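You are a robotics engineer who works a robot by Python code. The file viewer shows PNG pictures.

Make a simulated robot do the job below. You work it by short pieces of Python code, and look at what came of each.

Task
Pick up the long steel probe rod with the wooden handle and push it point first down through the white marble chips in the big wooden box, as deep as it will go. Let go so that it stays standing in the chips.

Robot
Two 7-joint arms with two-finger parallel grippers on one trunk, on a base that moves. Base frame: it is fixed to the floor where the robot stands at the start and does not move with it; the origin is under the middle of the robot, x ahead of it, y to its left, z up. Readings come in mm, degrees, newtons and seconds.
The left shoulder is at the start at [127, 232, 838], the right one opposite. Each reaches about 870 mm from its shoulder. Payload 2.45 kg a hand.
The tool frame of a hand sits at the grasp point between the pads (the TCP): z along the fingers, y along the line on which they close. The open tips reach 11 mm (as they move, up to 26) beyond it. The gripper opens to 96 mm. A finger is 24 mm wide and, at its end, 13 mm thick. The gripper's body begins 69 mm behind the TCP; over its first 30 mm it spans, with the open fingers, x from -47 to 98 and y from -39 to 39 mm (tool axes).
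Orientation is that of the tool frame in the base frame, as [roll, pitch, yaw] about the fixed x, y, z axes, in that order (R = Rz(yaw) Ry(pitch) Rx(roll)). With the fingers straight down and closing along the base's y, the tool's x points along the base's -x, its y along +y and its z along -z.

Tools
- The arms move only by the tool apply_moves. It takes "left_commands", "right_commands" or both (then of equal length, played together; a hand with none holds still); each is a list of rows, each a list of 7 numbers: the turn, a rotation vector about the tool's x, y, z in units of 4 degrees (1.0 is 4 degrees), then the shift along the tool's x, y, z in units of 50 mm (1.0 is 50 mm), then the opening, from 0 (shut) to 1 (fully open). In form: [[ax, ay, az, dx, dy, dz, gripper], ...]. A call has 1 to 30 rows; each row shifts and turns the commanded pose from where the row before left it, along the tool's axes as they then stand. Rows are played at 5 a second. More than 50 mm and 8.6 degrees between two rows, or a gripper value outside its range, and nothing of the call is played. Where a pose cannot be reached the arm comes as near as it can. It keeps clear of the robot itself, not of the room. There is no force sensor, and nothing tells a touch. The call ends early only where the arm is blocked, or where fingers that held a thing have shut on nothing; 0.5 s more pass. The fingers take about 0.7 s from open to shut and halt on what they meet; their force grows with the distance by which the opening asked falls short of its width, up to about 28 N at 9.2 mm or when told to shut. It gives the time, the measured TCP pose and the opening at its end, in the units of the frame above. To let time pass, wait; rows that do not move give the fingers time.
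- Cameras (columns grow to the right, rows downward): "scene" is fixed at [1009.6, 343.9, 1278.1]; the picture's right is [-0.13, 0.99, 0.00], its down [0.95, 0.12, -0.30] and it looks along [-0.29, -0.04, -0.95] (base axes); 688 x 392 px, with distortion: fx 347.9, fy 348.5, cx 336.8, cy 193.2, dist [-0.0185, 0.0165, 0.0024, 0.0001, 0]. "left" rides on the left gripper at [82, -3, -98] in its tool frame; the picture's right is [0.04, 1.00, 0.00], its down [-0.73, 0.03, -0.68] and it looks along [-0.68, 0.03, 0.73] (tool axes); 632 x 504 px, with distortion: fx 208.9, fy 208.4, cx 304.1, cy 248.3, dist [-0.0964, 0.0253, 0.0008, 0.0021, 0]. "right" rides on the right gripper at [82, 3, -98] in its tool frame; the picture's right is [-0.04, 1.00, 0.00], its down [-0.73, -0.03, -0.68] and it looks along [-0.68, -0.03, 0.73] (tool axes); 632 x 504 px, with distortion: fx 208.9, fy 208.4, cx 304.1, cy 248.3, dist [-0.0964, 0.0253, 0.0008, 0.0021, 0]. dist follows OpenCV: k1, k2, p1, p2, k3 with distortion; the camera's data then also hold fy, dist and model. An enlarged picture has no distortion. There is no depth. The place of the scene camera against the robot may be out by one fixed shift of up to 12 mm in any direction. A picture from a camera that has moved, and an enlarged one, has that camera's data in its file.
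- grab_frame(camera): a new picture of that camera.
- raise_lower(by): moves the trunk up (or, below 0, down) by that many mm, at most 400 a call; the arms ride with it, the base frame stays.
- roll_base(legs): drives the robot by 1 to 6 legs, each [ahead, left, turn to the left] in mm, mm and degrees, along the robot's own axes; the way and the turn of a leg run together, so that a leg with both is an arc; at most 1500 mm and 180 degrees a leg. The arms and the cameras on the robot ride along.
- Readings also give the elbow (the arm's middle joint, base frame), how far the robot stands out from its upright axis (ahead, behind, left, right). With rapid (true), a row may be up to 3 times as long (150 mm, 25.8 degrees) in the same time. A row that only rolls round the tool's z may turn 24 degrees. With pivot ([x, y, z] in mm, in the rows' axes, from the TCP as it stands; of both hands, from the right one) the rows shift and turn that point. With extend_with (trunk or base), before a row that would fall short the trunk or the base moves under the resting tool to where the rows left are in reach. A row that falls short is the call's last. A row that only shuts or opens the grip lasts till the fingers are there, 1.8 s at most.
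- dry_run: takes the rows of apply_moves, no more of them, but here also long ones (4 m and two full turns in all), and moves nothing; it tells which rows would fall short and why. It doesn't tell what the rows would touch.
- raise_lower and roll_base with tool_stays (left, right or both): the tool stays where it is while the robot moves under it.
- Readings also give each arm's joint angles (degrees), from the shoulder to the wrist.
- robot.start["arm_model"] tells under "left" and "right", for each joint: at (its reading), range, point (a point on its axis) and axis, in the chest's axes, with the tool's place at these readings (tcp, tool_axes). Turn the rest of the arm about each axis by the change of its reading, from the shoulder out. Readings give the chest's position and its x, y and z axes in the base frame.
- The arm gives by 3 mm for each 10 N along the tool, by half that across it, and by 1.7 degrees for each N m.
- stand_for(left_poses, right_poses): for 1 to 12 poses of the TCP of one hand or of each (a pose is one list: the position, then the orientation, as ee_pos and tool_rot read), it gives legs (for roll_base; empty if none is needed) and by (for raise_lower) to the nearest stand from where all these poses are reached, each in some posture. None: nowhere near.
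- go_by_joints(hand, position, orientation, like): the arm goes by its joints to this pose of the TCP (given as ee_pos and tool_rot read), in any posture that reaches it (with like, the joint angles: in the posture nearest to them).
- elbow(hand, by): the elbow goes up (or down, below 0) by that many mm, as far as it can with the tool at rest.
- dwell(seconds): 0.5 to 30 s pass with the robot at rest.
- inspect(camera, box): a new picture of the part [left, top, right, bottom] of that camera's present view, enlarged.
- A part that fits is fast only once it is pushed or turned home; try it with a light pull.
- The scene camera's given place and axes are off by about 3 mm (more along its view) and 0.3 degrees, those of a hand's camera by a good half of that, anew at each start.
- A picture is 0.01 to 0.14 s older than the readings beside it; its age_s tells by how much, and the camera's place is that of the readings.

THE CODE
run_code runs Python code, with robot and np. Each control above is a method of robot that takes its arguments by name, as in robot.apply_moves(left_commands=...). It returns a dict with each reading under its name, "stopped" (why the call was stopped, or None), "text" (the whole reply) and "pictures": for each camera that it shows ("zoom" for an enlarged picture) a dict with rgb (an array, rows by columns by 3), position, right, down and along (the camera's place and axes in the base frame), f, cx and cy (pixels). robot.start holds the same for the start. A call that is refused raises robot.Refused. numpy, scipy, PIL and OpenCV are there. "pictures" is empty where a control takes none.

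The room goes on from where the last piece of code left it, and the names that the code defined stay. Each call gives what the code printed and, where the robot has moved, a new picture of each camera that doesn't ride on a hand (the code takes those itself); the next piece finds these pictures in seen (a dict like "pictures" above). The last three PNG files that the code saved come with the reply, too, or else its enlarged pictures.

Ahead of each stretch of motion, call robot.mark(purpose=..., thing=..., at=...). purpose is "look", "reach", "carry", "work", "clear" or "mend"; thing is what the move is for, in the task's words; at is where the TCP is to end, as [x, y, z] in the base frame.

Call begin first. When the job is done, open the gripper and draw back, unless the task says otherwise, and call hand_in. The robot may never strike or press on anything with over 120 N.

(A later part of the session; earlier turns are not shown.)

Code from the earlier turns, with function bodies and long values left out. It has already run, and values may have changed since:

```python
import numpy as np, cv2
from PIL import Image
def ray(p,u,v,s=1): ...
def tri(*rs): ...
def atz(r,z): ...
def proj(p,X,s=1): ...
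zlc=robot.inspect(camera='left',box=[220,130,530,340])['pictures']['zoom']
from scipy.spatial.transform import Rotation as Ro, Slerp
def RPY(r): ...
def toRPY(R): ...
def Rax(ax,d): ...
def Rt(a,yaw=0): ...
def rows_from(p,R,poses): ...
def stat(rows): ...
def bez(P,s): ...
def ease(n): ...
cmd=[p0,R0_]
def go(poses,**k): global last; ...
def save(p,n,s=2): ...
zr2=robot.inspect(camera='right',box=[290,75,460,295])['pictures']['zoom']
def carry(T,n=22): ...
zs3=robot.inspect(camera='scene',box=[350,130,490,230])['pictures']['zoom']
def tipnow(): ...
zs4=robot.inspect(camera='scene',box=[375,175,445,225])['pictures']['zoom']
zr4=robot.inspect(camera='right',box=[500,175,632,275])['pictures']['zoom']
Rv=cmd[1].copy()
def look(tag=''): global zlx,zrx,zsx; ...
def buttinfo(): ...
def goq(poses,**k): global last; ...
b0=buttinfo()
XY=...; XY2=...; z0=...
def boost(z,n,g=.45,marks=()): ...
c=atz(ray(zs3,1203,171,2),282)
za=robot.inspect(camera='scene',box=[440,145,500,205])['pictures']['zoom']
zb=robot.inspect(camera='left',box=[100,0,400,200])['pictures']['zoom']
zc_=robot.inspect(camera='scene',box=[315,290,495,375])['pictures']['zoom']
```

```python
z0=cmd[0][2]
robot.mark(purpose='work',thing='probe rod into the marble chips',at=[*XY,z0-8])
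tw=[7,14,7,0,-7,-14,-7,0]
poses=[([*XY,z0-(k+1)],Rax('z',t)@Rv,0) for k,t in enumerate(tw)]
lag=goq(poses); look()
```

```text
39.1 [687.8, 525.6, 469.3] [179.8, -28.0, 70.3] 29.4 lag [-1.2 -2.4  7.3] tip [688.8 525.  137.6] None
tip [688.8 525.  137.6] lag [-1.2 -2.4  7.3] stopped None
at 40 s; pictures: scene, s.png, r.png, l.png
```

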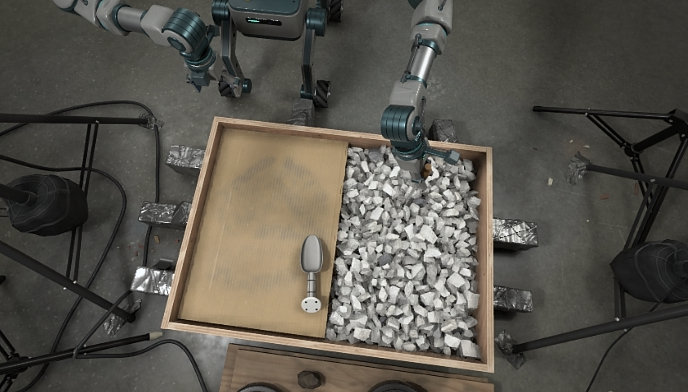

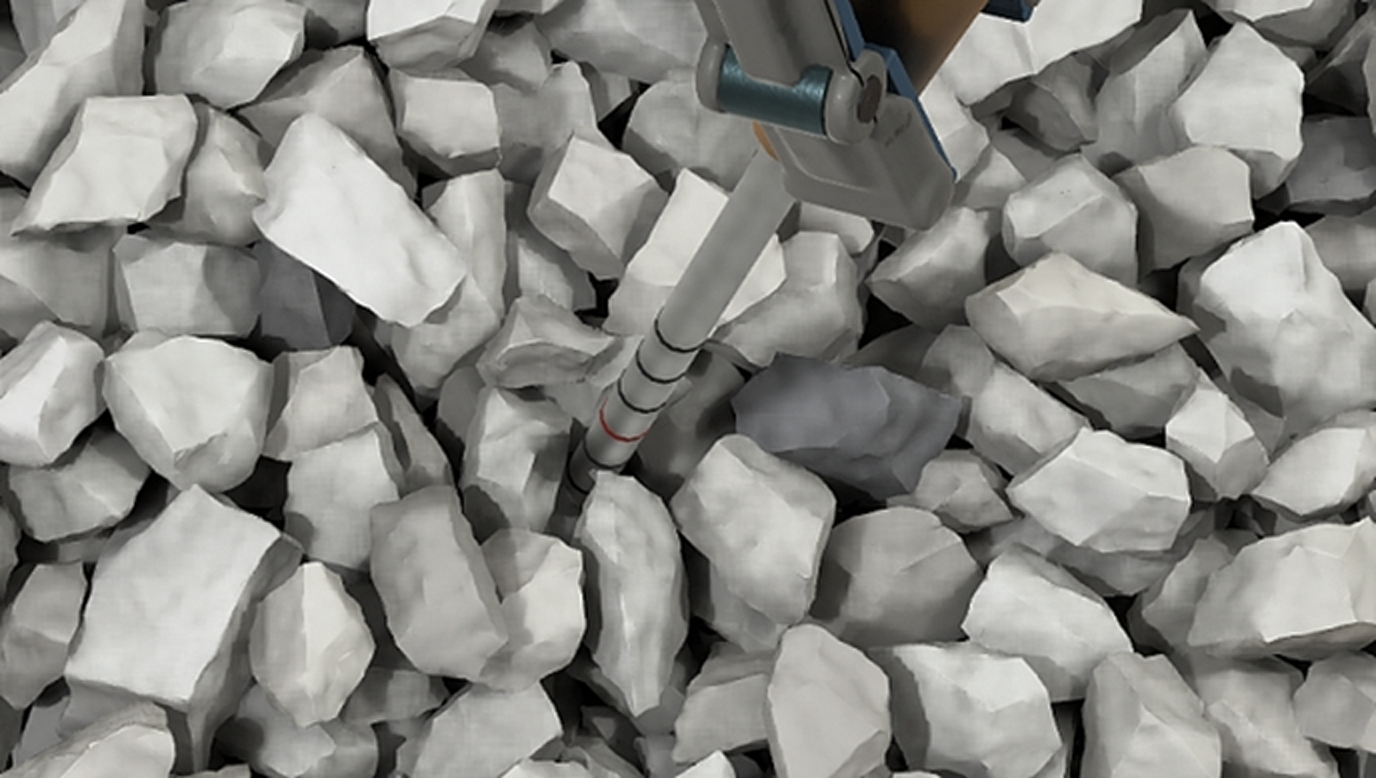

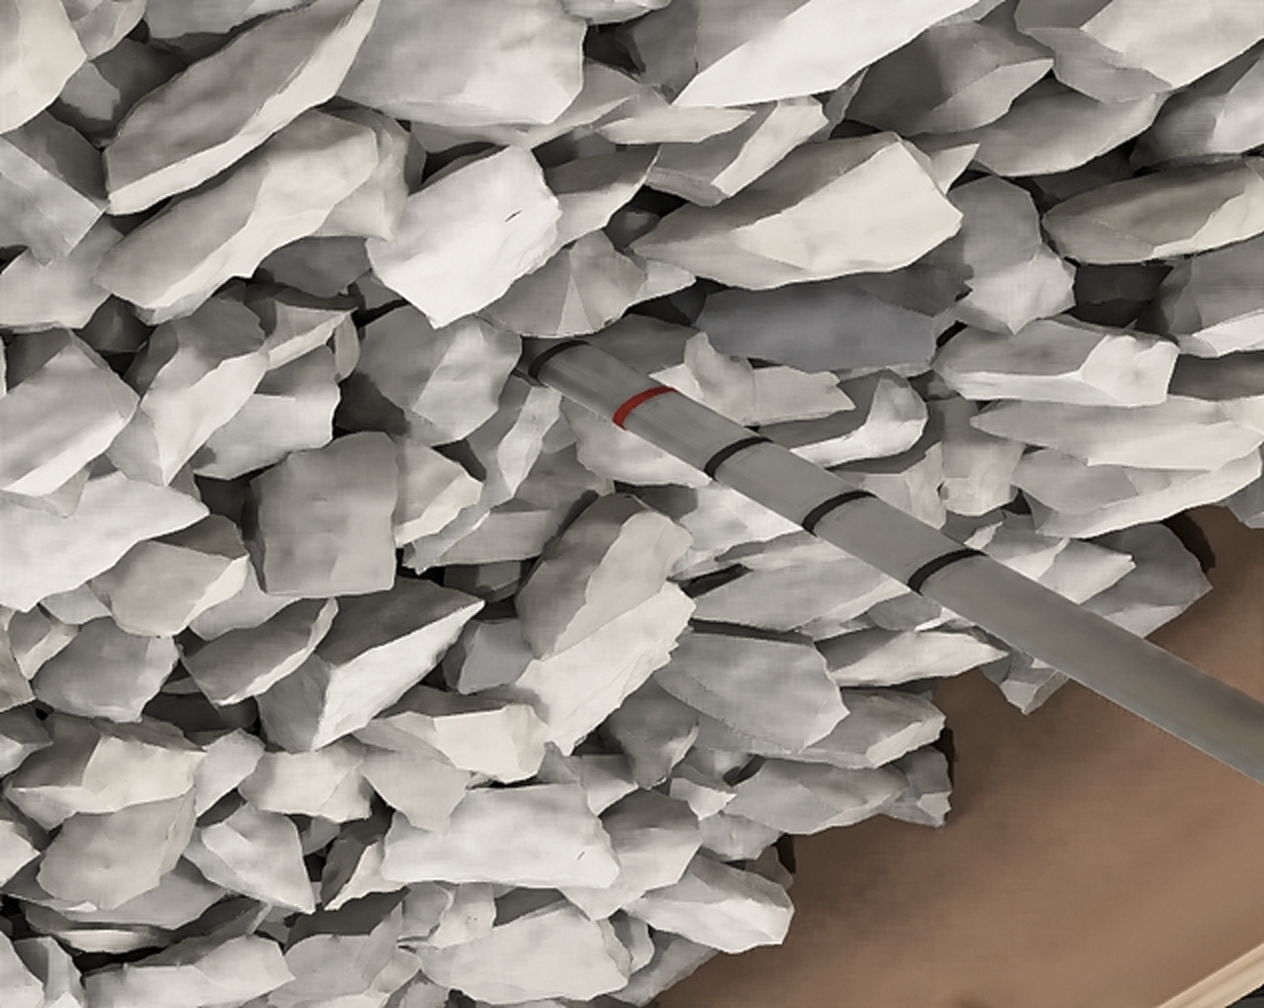

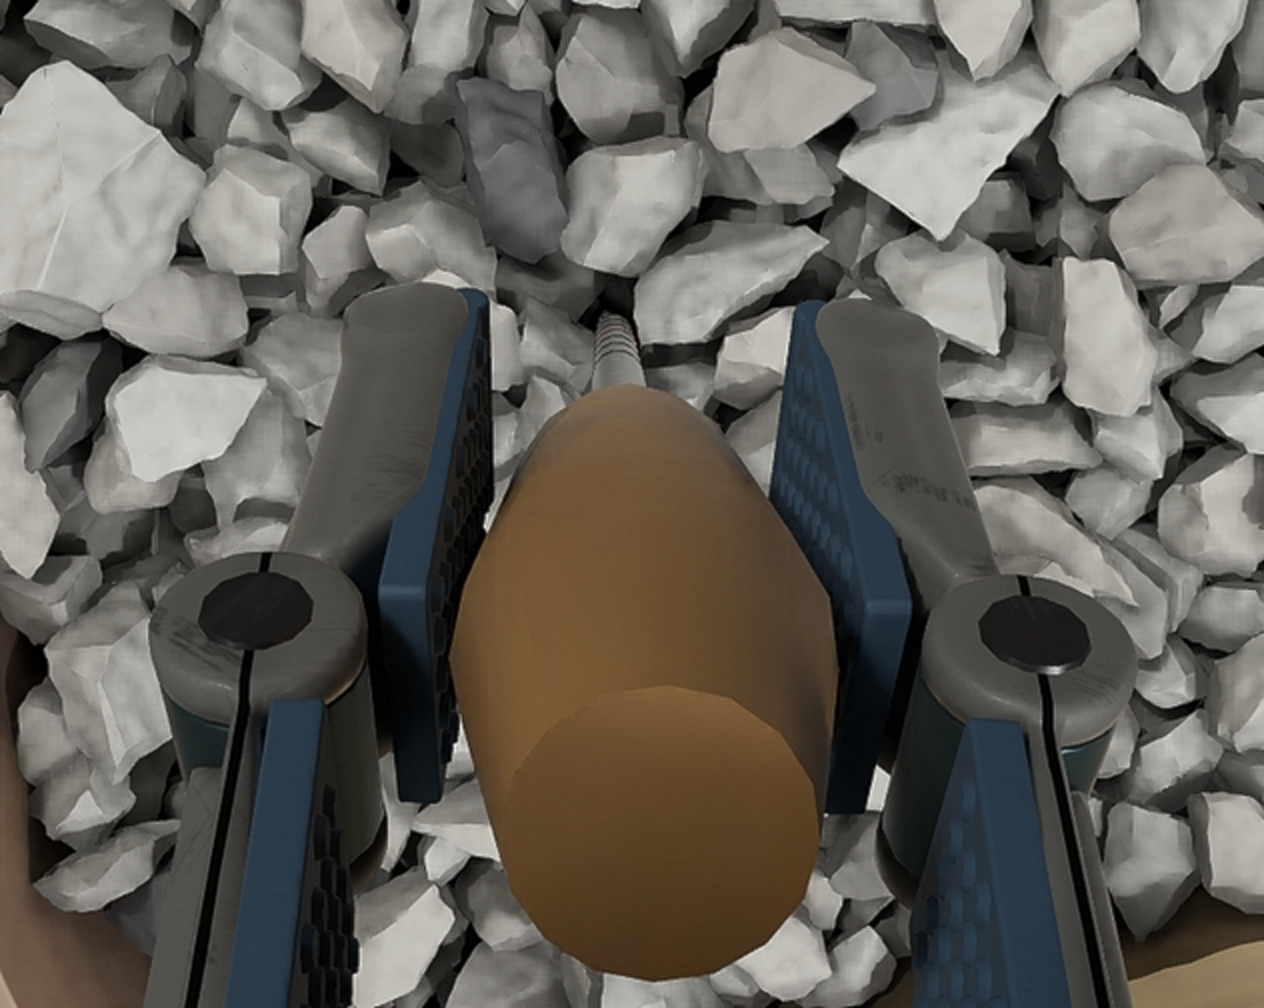

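```python
z0=cmd[0][2]; XY2=np.array([690.,531.])
robot.mark(purpose='work',thing='probe rod into the marble chips',at=[*XY2,z0-14])
poses=[([*(XY+(XY2-XY)*(k+1)/8),z0-1.75*(k+1)],Rax('z',t*.85)@Rv,0) for k,t in enumerate(tw)]
lag=goq(poses); XY=XY2; look()
```

```text
41.7 [691.0, 528.4, 463.3] [179.6, -28.5, 70.2] 29.4 lag [ 1.  -2.6 15.3] tip [694.  530.2 131.6] None
tip [694.  530.2 131.6] lag [ 1.  -2.6 15.3] stopped None
at 42 s; pictures: scene, s.png, r.png, l.png
```

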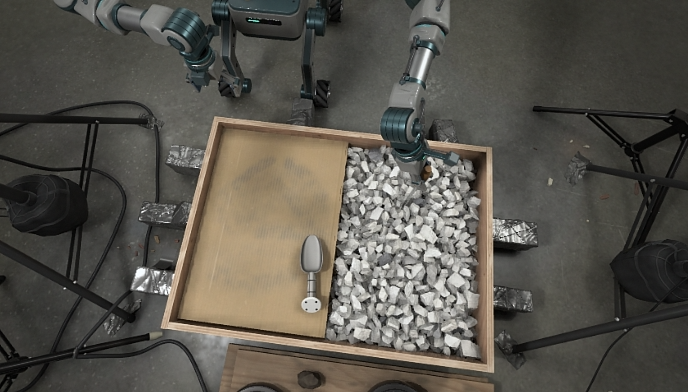

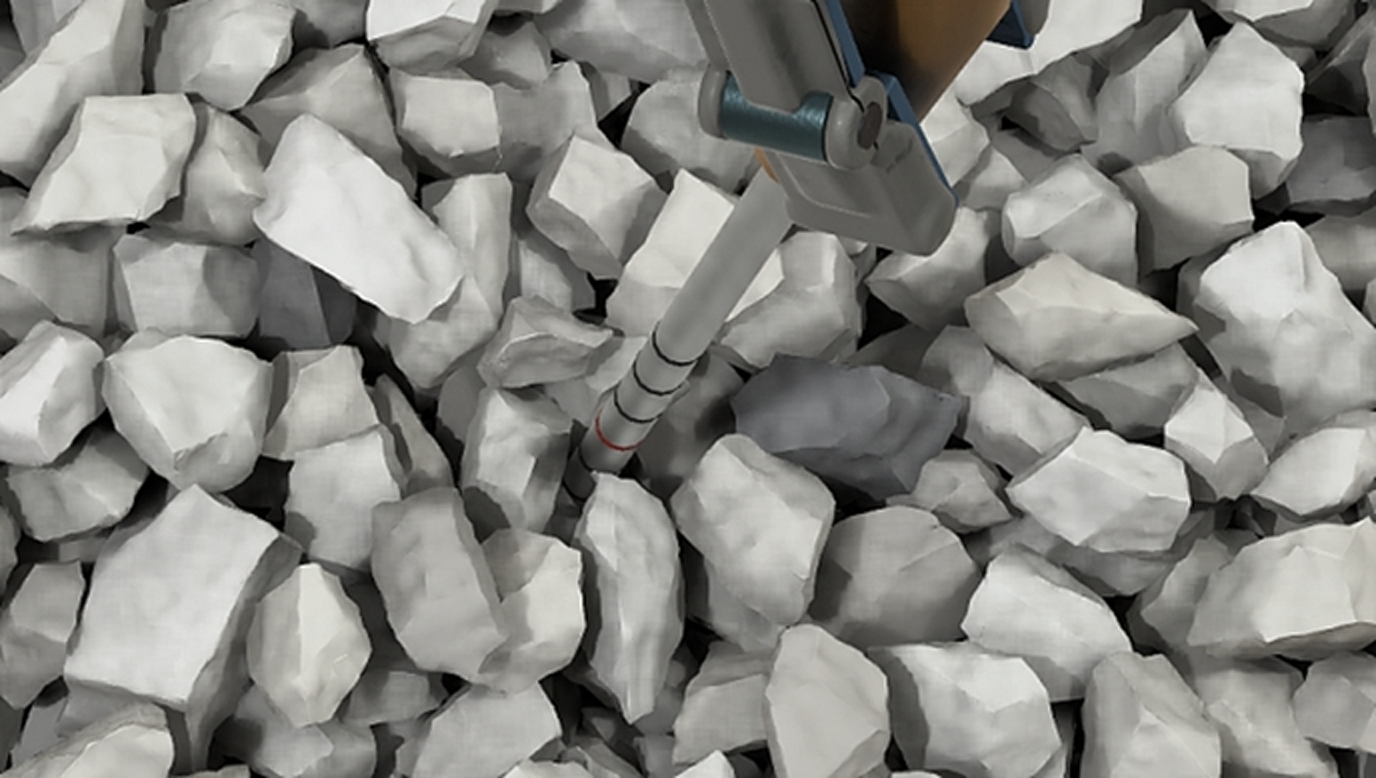

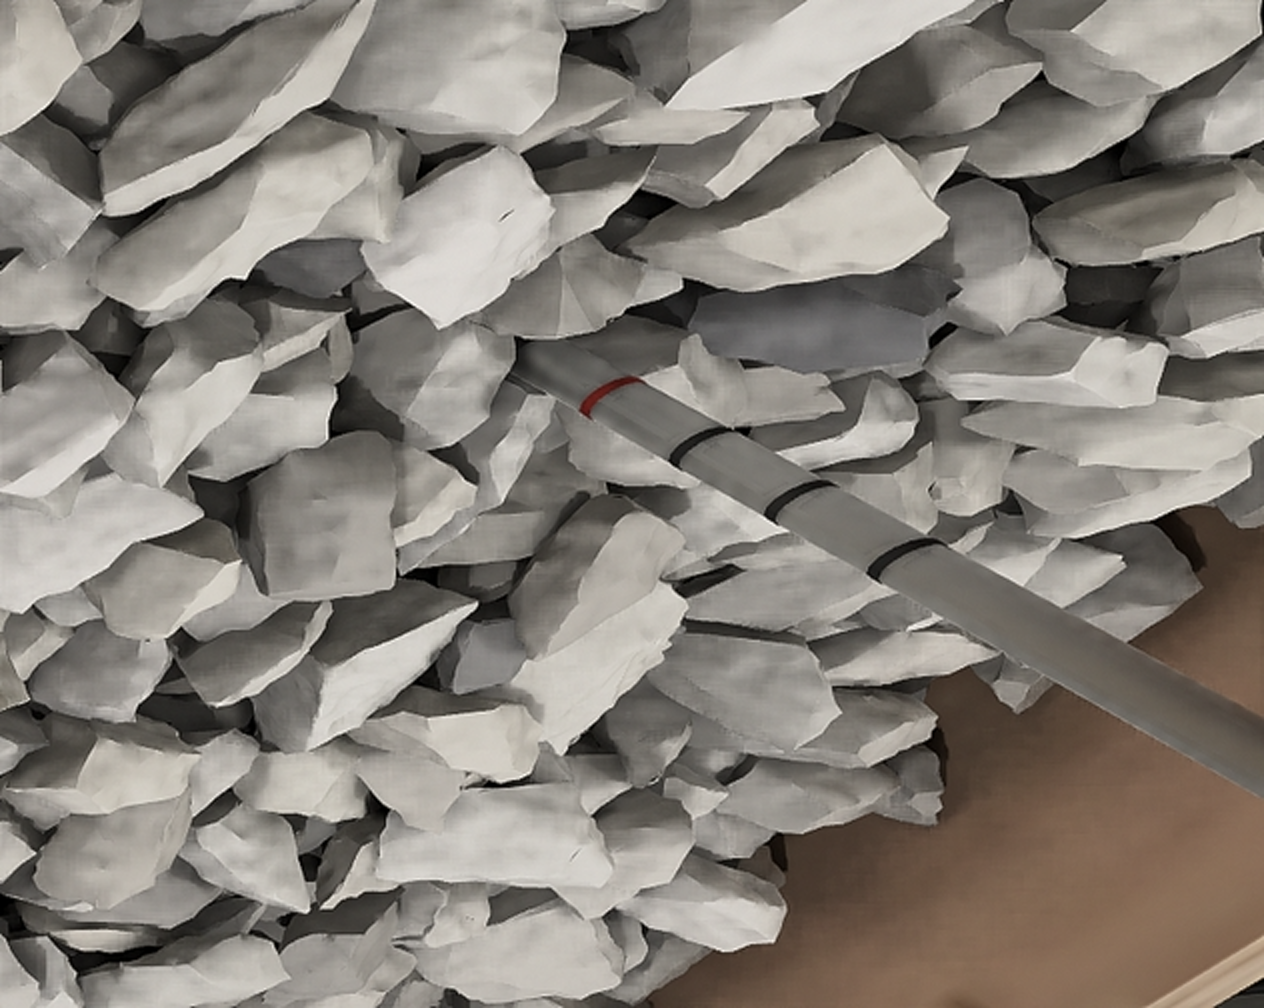

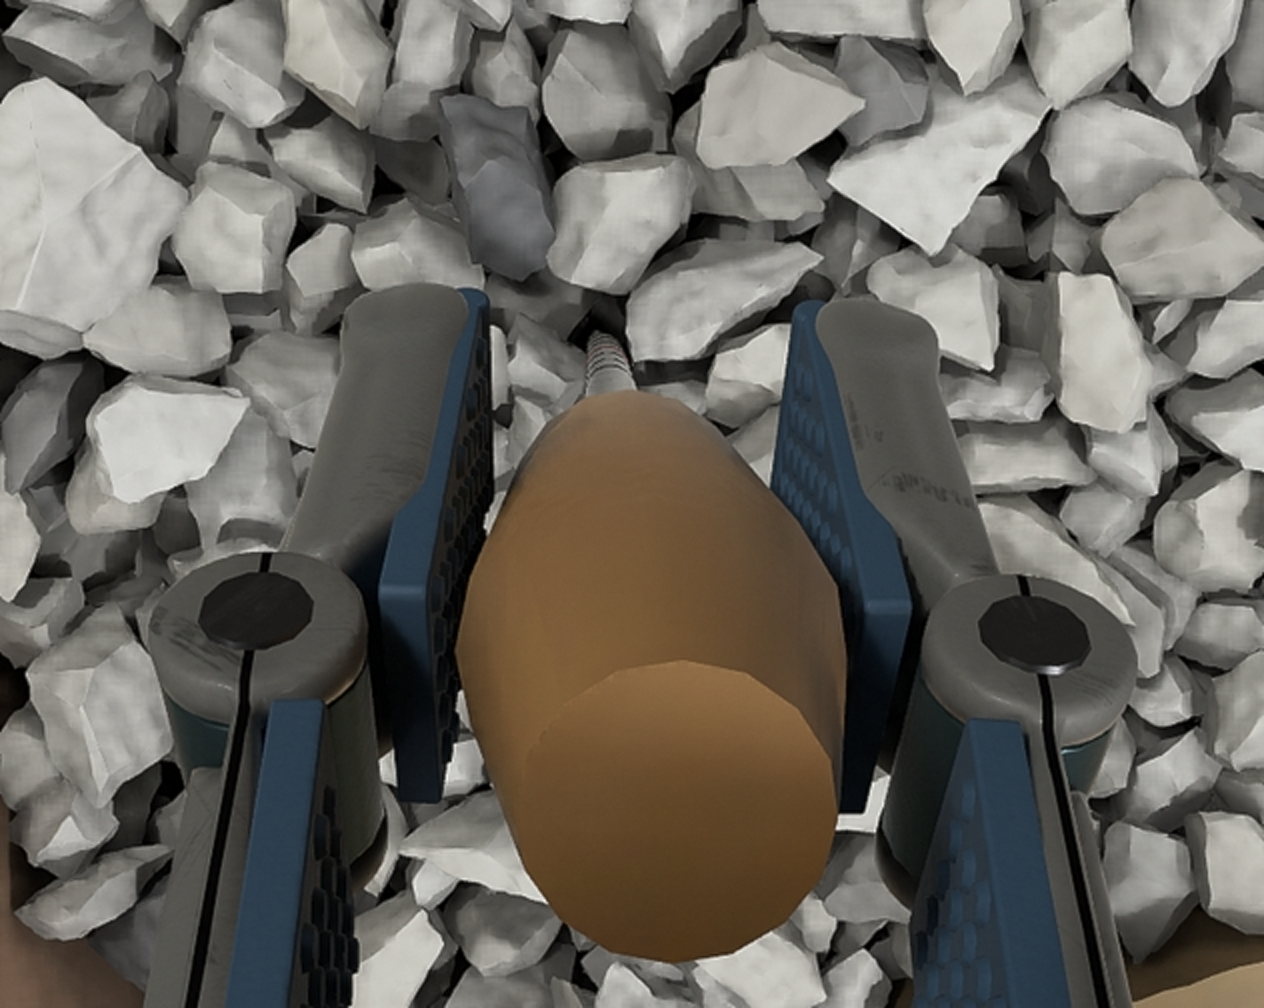

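```python
def footz(p,top,foot):
    c=atz(ray(p,*top,2),276); o,d=ray(p,*foot,2)
    t=(c[:2]-o[:2])@d[:2]/(d[:2]@d[:2]); return c,(o+t*d).round(1)
print(footz(zr2,(8,234),(100,162))); print(footz(zlc,(1200,371),(966,224)))
print(footz(zr2,(41,232),(117,161))); print(footz(zlc,(1154,369),(931,223)))
print(atz(ray(zr2,87,112,2),115),atz(ray(zlc,989,190,2),120))
for uv in ((134,167),(167,166),(98,206)):
    o,d=ray(zr2,*uv,2); print('screw',o+d*(490-o[0])/d[0])
print('red now',tri(ray(zsx,620,437,2),ray(zrx,611,396,2)))
print('red at tip 186.9',tri(ray(zs4,690,370,2),ray(zr4,901,548,2)))
za=robot.inspect(camera='right',box=[225,75,305,135])['pictures']['zoom']; boost(za,'a.png',.7)
print(za['f'],za['cx'],za['cy'])
```

```text
(array([ 490. , -117.5,  276. ]), array([ 490.5, -117.2,  117. ]))
(array([487.9, 782. , 276. ]), array([487.2, 782.3, 123.9]))
(array([ 489.9, -107.3,  276. ]), array([ 489.3, -107.7,  128.1]))
(array([487.8, 763.9, 276. ]), array([487.5, 764. , 123.6]))
[ 473.2 -119.7  115. ] [471.4 787.3 120. ]
screw [490.         -98.33374918 142.67370599]
screw [490.         -84.28577281 144.61517117]
screw [490.         -97.34392372 233.50383324]
red now (array([690.2, 521. , 230.2]), [0.9, 0.9])
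red at tip 186.9 (array([691.1, 524.6, 285.5]), [1.9, 1.9])
1491.9 619.5 1339.5
at 46 s; pictures: a.png
```

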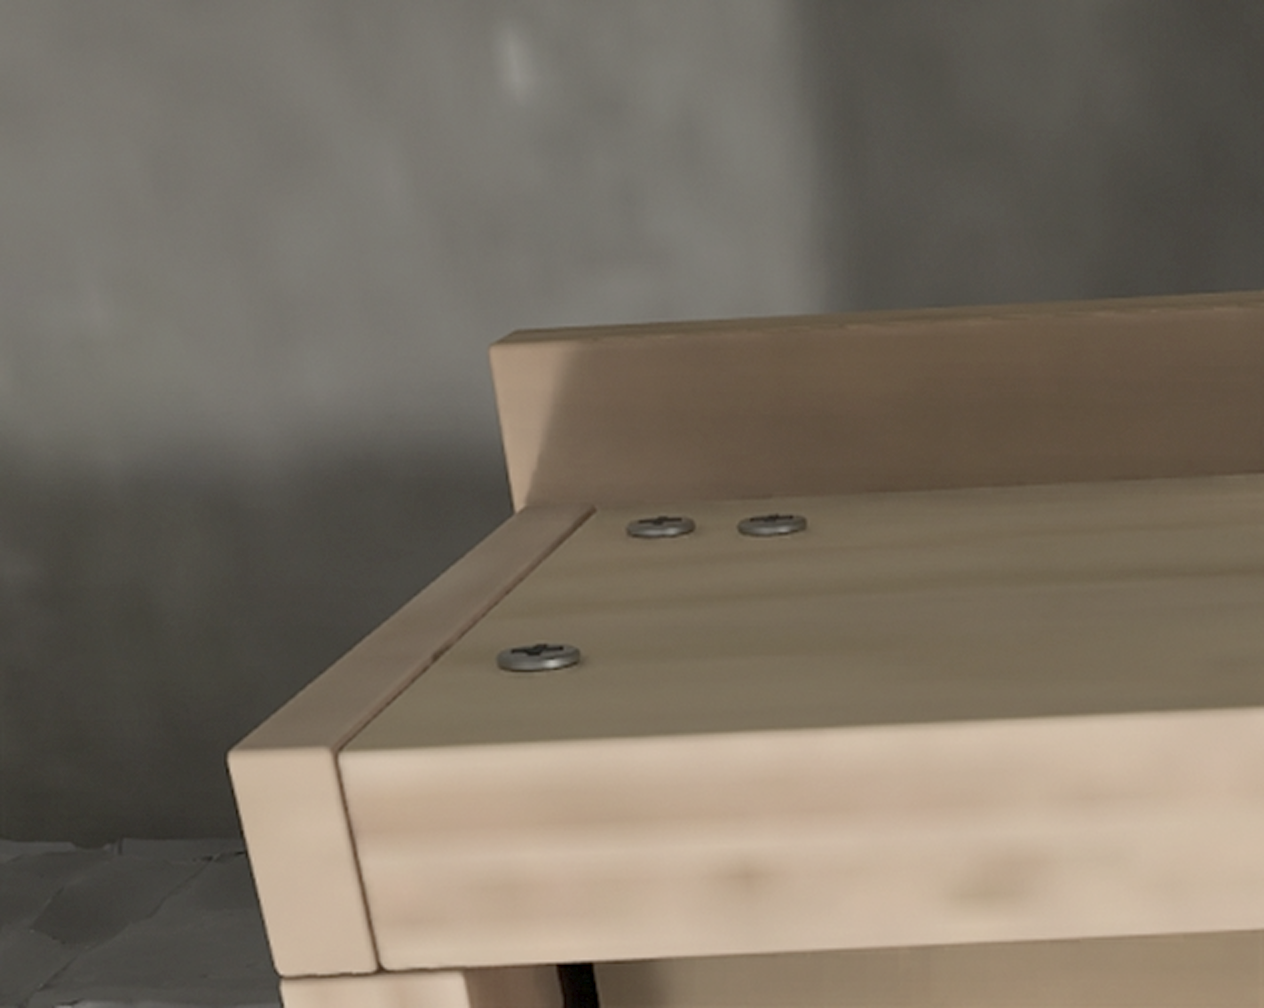

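```python
def work(XY2,dz,n=12,twa=14,rock=1.8,zp=205,ph=0):
    global XY
    z0=cmd[0][2]; poses=[]
    for k in range(1,n+1):
        s=k/n; xy=XY+(XY2-XY)*s; z=z0-dz*s
        a=rock*np.sin(np.pi*s)**.7 if k<n else 0; f=ph+2*np.pi*s*1.25
        Q=Ro.from_rotvec([a*np.cos(f),a*np.sin(f),0],degrees=True).as_matrix()
        pv=np.array([*xy,zp]); q=pv+Q@np.array([0,0,z-zp])
        poses.append((q,Q@Rax('z',twa*np.sin(2*np.pi*s))@Rv,0))
    lag=goq(poses); XY=XY2; return lag
robot.mark(purpose='work',thing='probe rod into the marble chips',at=[687,532,443])
work(np.array([687.,532.]),5); look()
```

```text
48.9 [688.5, 530.3, 460.1] [179.2, -28.5, 70.5] 29.4 lag [ 1.5 -1.7 17.1] tip [693.4 531.4 128.4] None
tip [693.4 531.4 128.4] lag [ 1.5 -1.7 17.1] stopped None
at 49 s; pictures: scene, s.png, r.png, l.png
```

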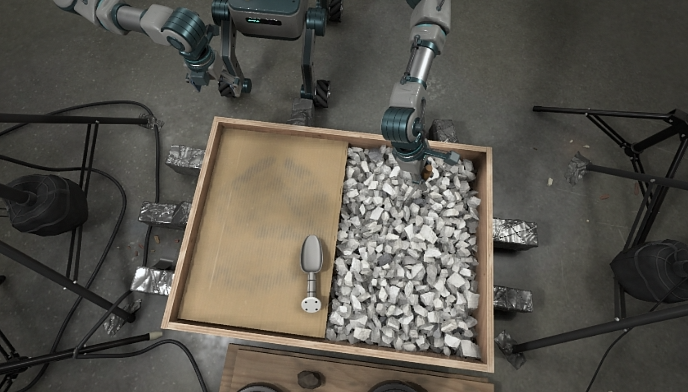

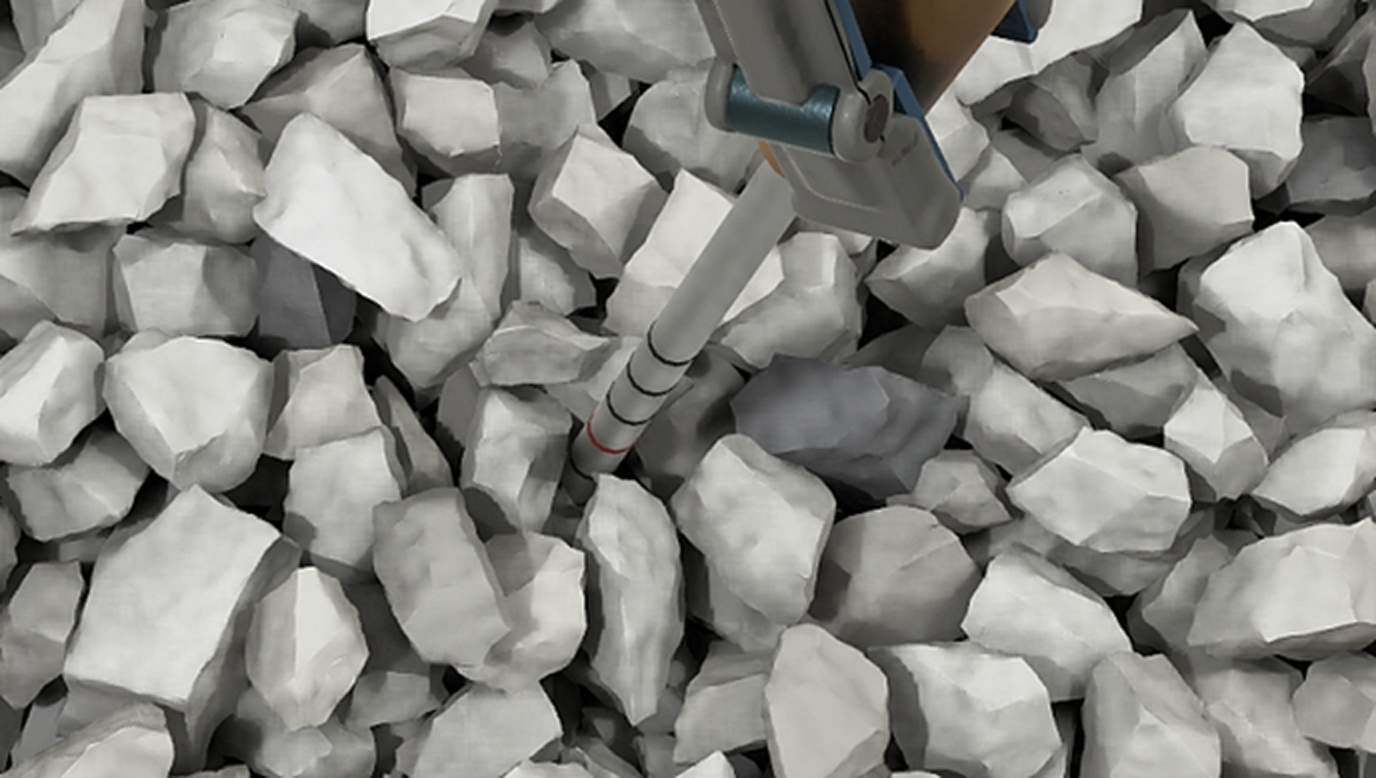

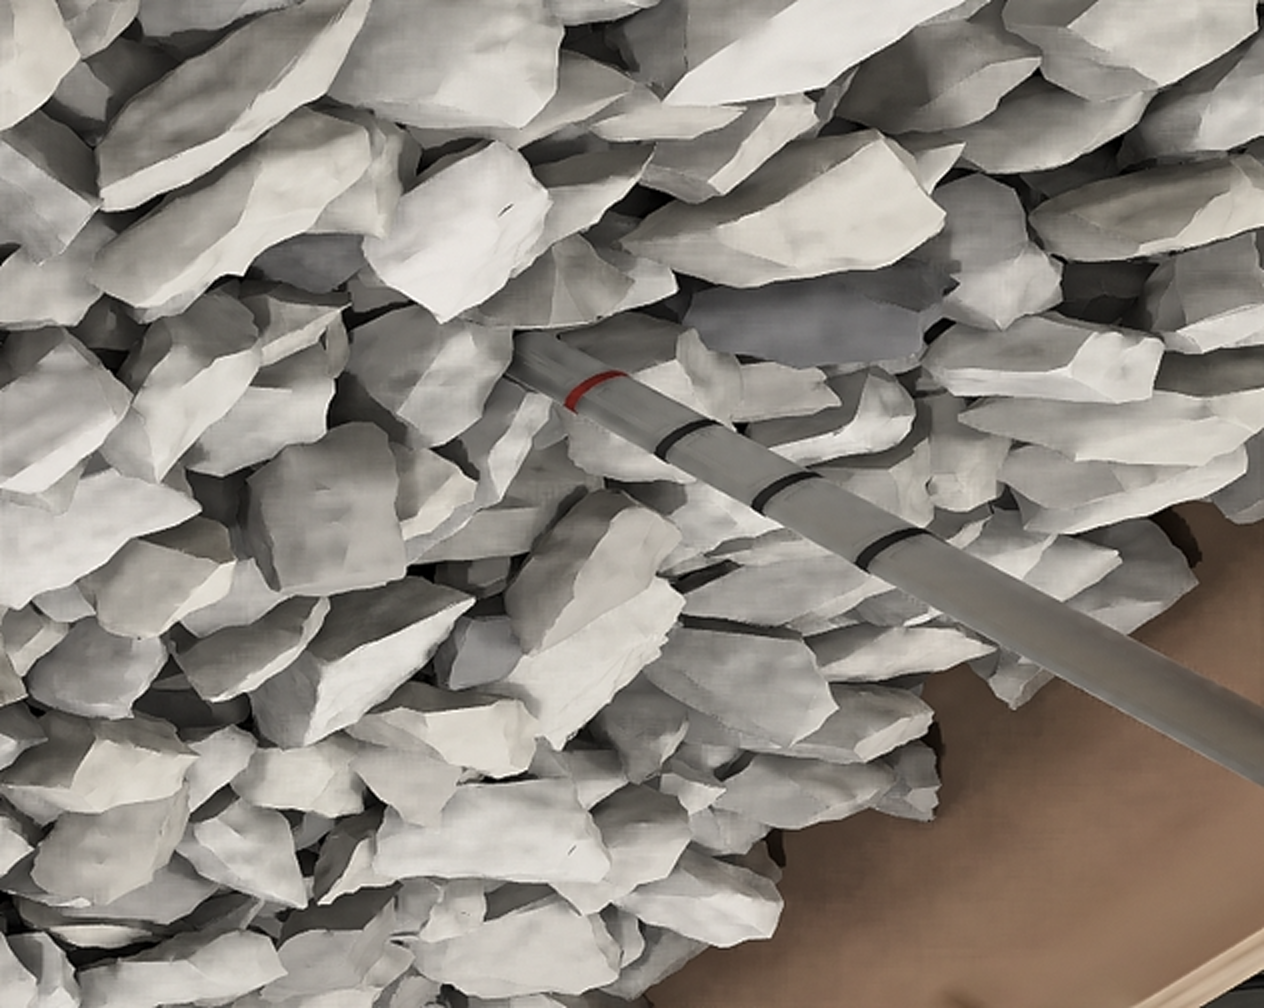

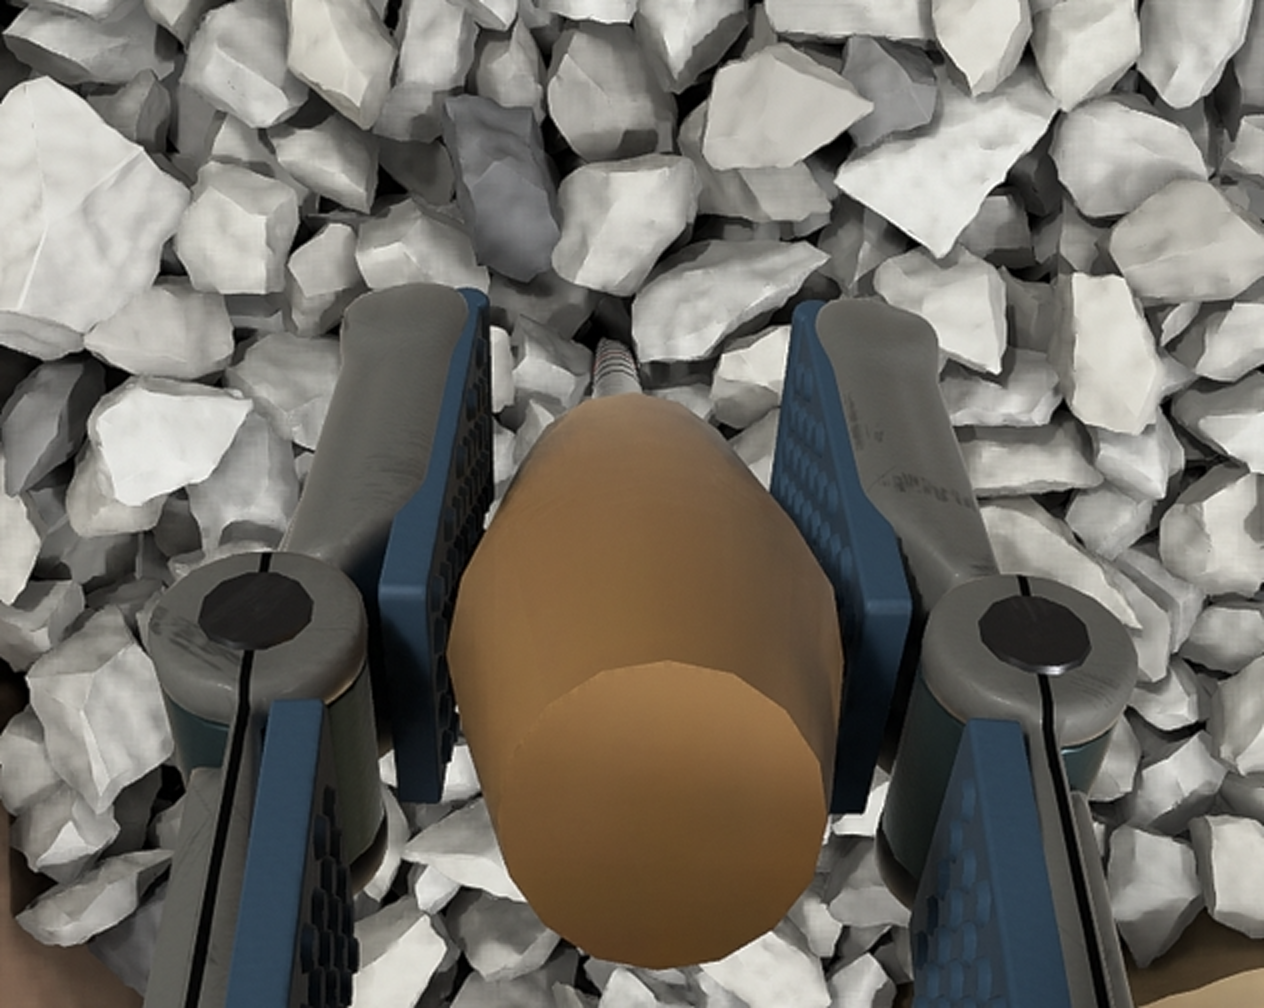

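```python
def red(z):
    im=z['rgb'].astype(int); m=(im[...,0]>1.7*im[...,1])&(im[...,0]>1.7*im[...,2])&(im[...,0]>60)&(abs(im[...,1]-im[...,2])<14)
    v,u=np.nonzero(m); k=(abs(u-np.median(u))<25)&(abs(v-np.median(v))<25); return u[k].mean(),v[k].mean()
print('red',red(zsx),red(zrx),tri(ray(zsx,*red(zsx)),ray(zrx,*red(zrx))), last['chest position'],last['chest axes'])
robot.mark(purpose='work',thing='probe rod into the marble chips',at=[687,530,437])
work(np.array([687.,530.]),6,n=12,twa=15,rock=1.5,ph=np.pi); look()
print('red',red(zsx),red(zrx),tri(ray(zsx,*red(zsx)),ray(zrx,*red(zrx))))
```

```text
red (np.float64(300.7037037037037), np.float64(222.66666666666666)) (np.float64(293.34751773049646), np.float64(193.52482269503545)) (array([691. , 518.5, 228.5]), [2.0, 2.0]) [113.3, -0.1, 845.9] [[0.8492, 0.0009, -0.5281], [-0.0001, 1.0, 0.0014], [0.5281, -0.0012, 0.8492]]
52.3 [687.8, 529.4, 449.3] [179.2, -28.5, 70.4] 29.4 lag [ 0.8 -0.6 12.3] tip [692.7 530.5 117.6] None
tip [692.7 530.5 117.6] lag [ 0.8 -0.6 12.3] stopped None
red (np.float64(288.57142857142856), np.float64(229.07142857142858)) (np.float64(266.4074074074074), np.float64(185.35185185185185)) (array([691.6, 515.3, 219.2]), [1.9, 1.9])
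at 53 s; pictures: scene, s.png, r.png, l.png
```

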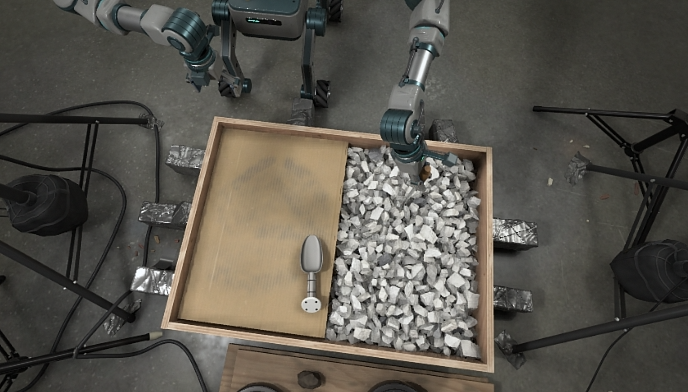

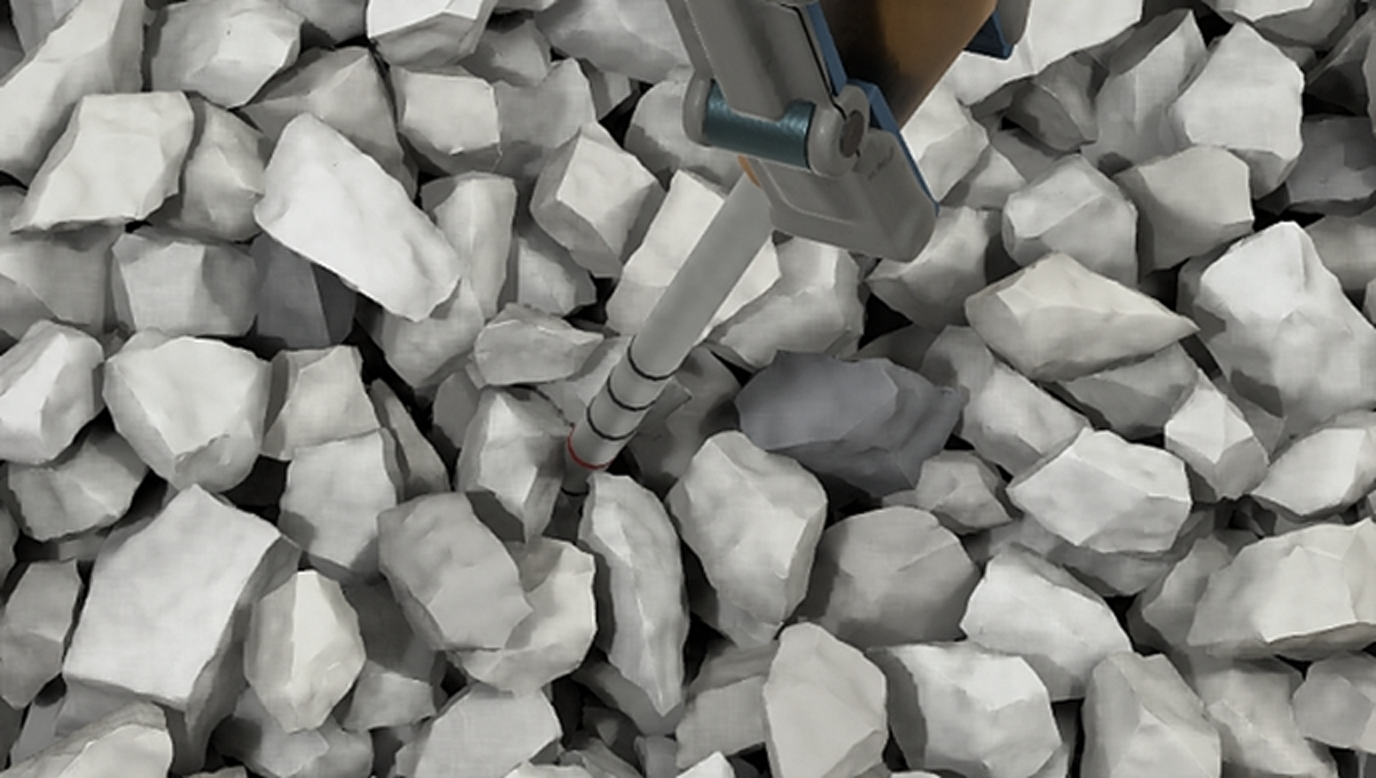

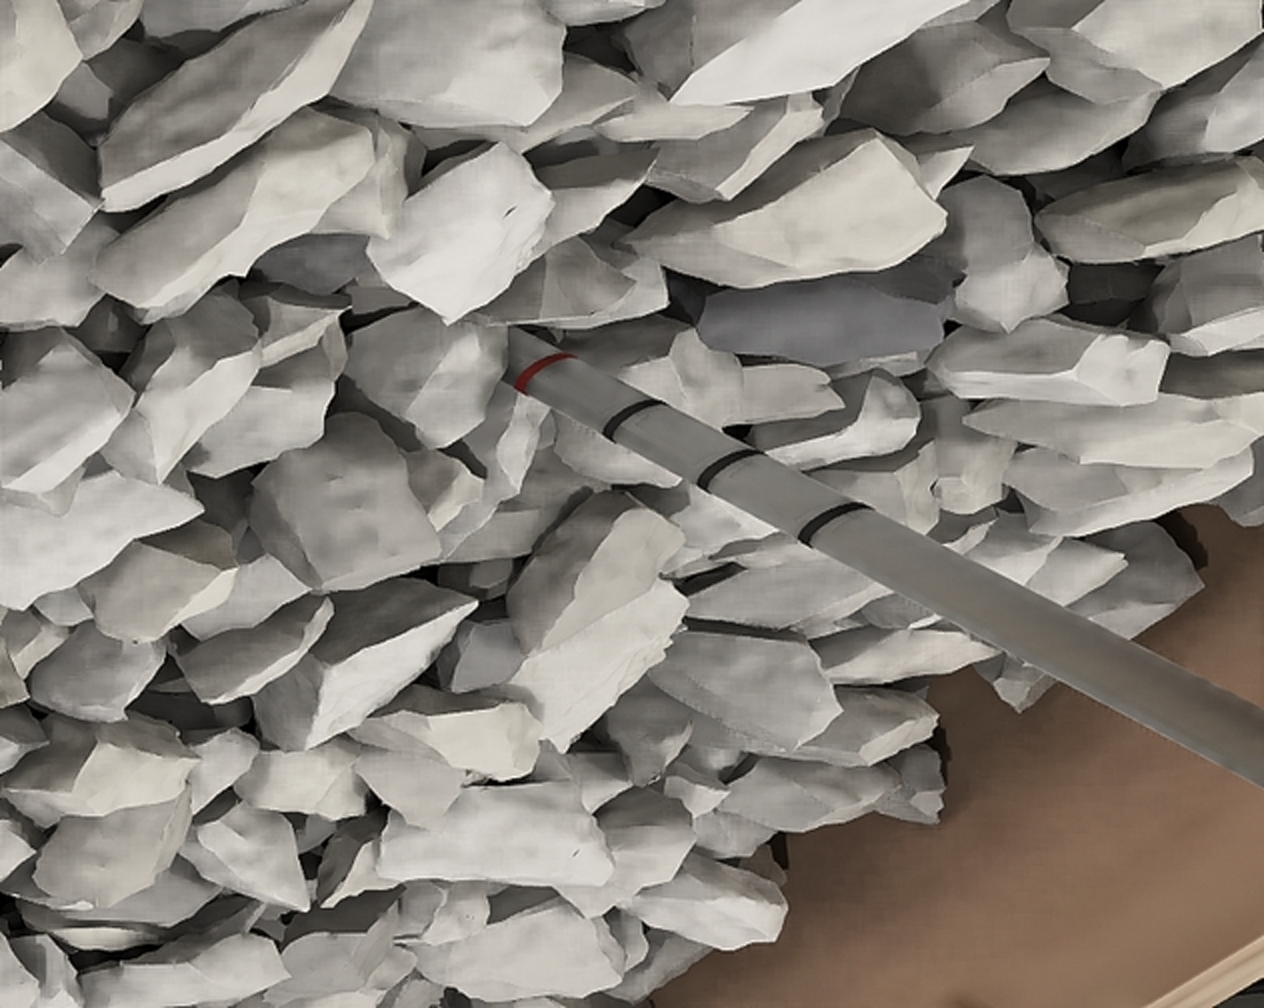

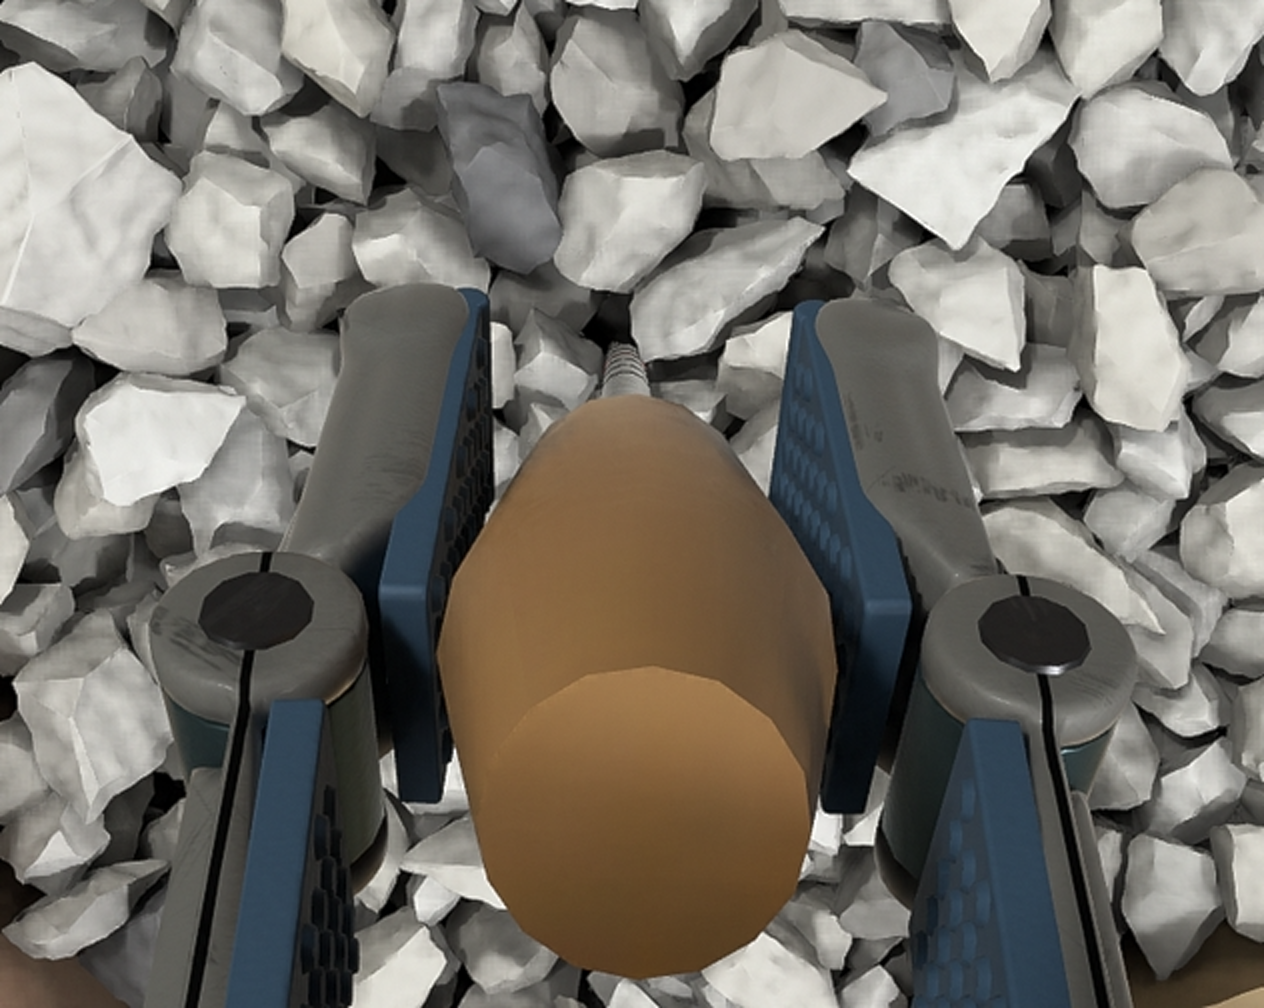

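```python
robot.mark(purpose='work',thing='probe rod into the marble chips',at=[693,524,427])
work(np.array([693.,524.]),10,n=12,twa=15,rock=1.0,ph=0); look()
print('red',red(zsx),red(zrx),tri(ray(zsx,*red(zsx)),ray(zrx,*red(zrx))))
```

```text
55.7 [693.5, 521.6, 444.8] [179.4, -28.6, 70.4] 29.0 lag [ 0.5 -2.4 17.8] tip [697.6 523.6 113.1] None
tip [697.6 523.6 113.1] lag [ 0.5 -2.4 17.8] stopped None
red (np.float64(282.625), np.float64(232.875)) (np.float64(255.36111111111111), np.float64(188.2962962962963)) (array([693.7, 512.9, 219.6]), [1.9, 1.9])
at 56 s; pictures: scene, s.png, r.png, l.png
```

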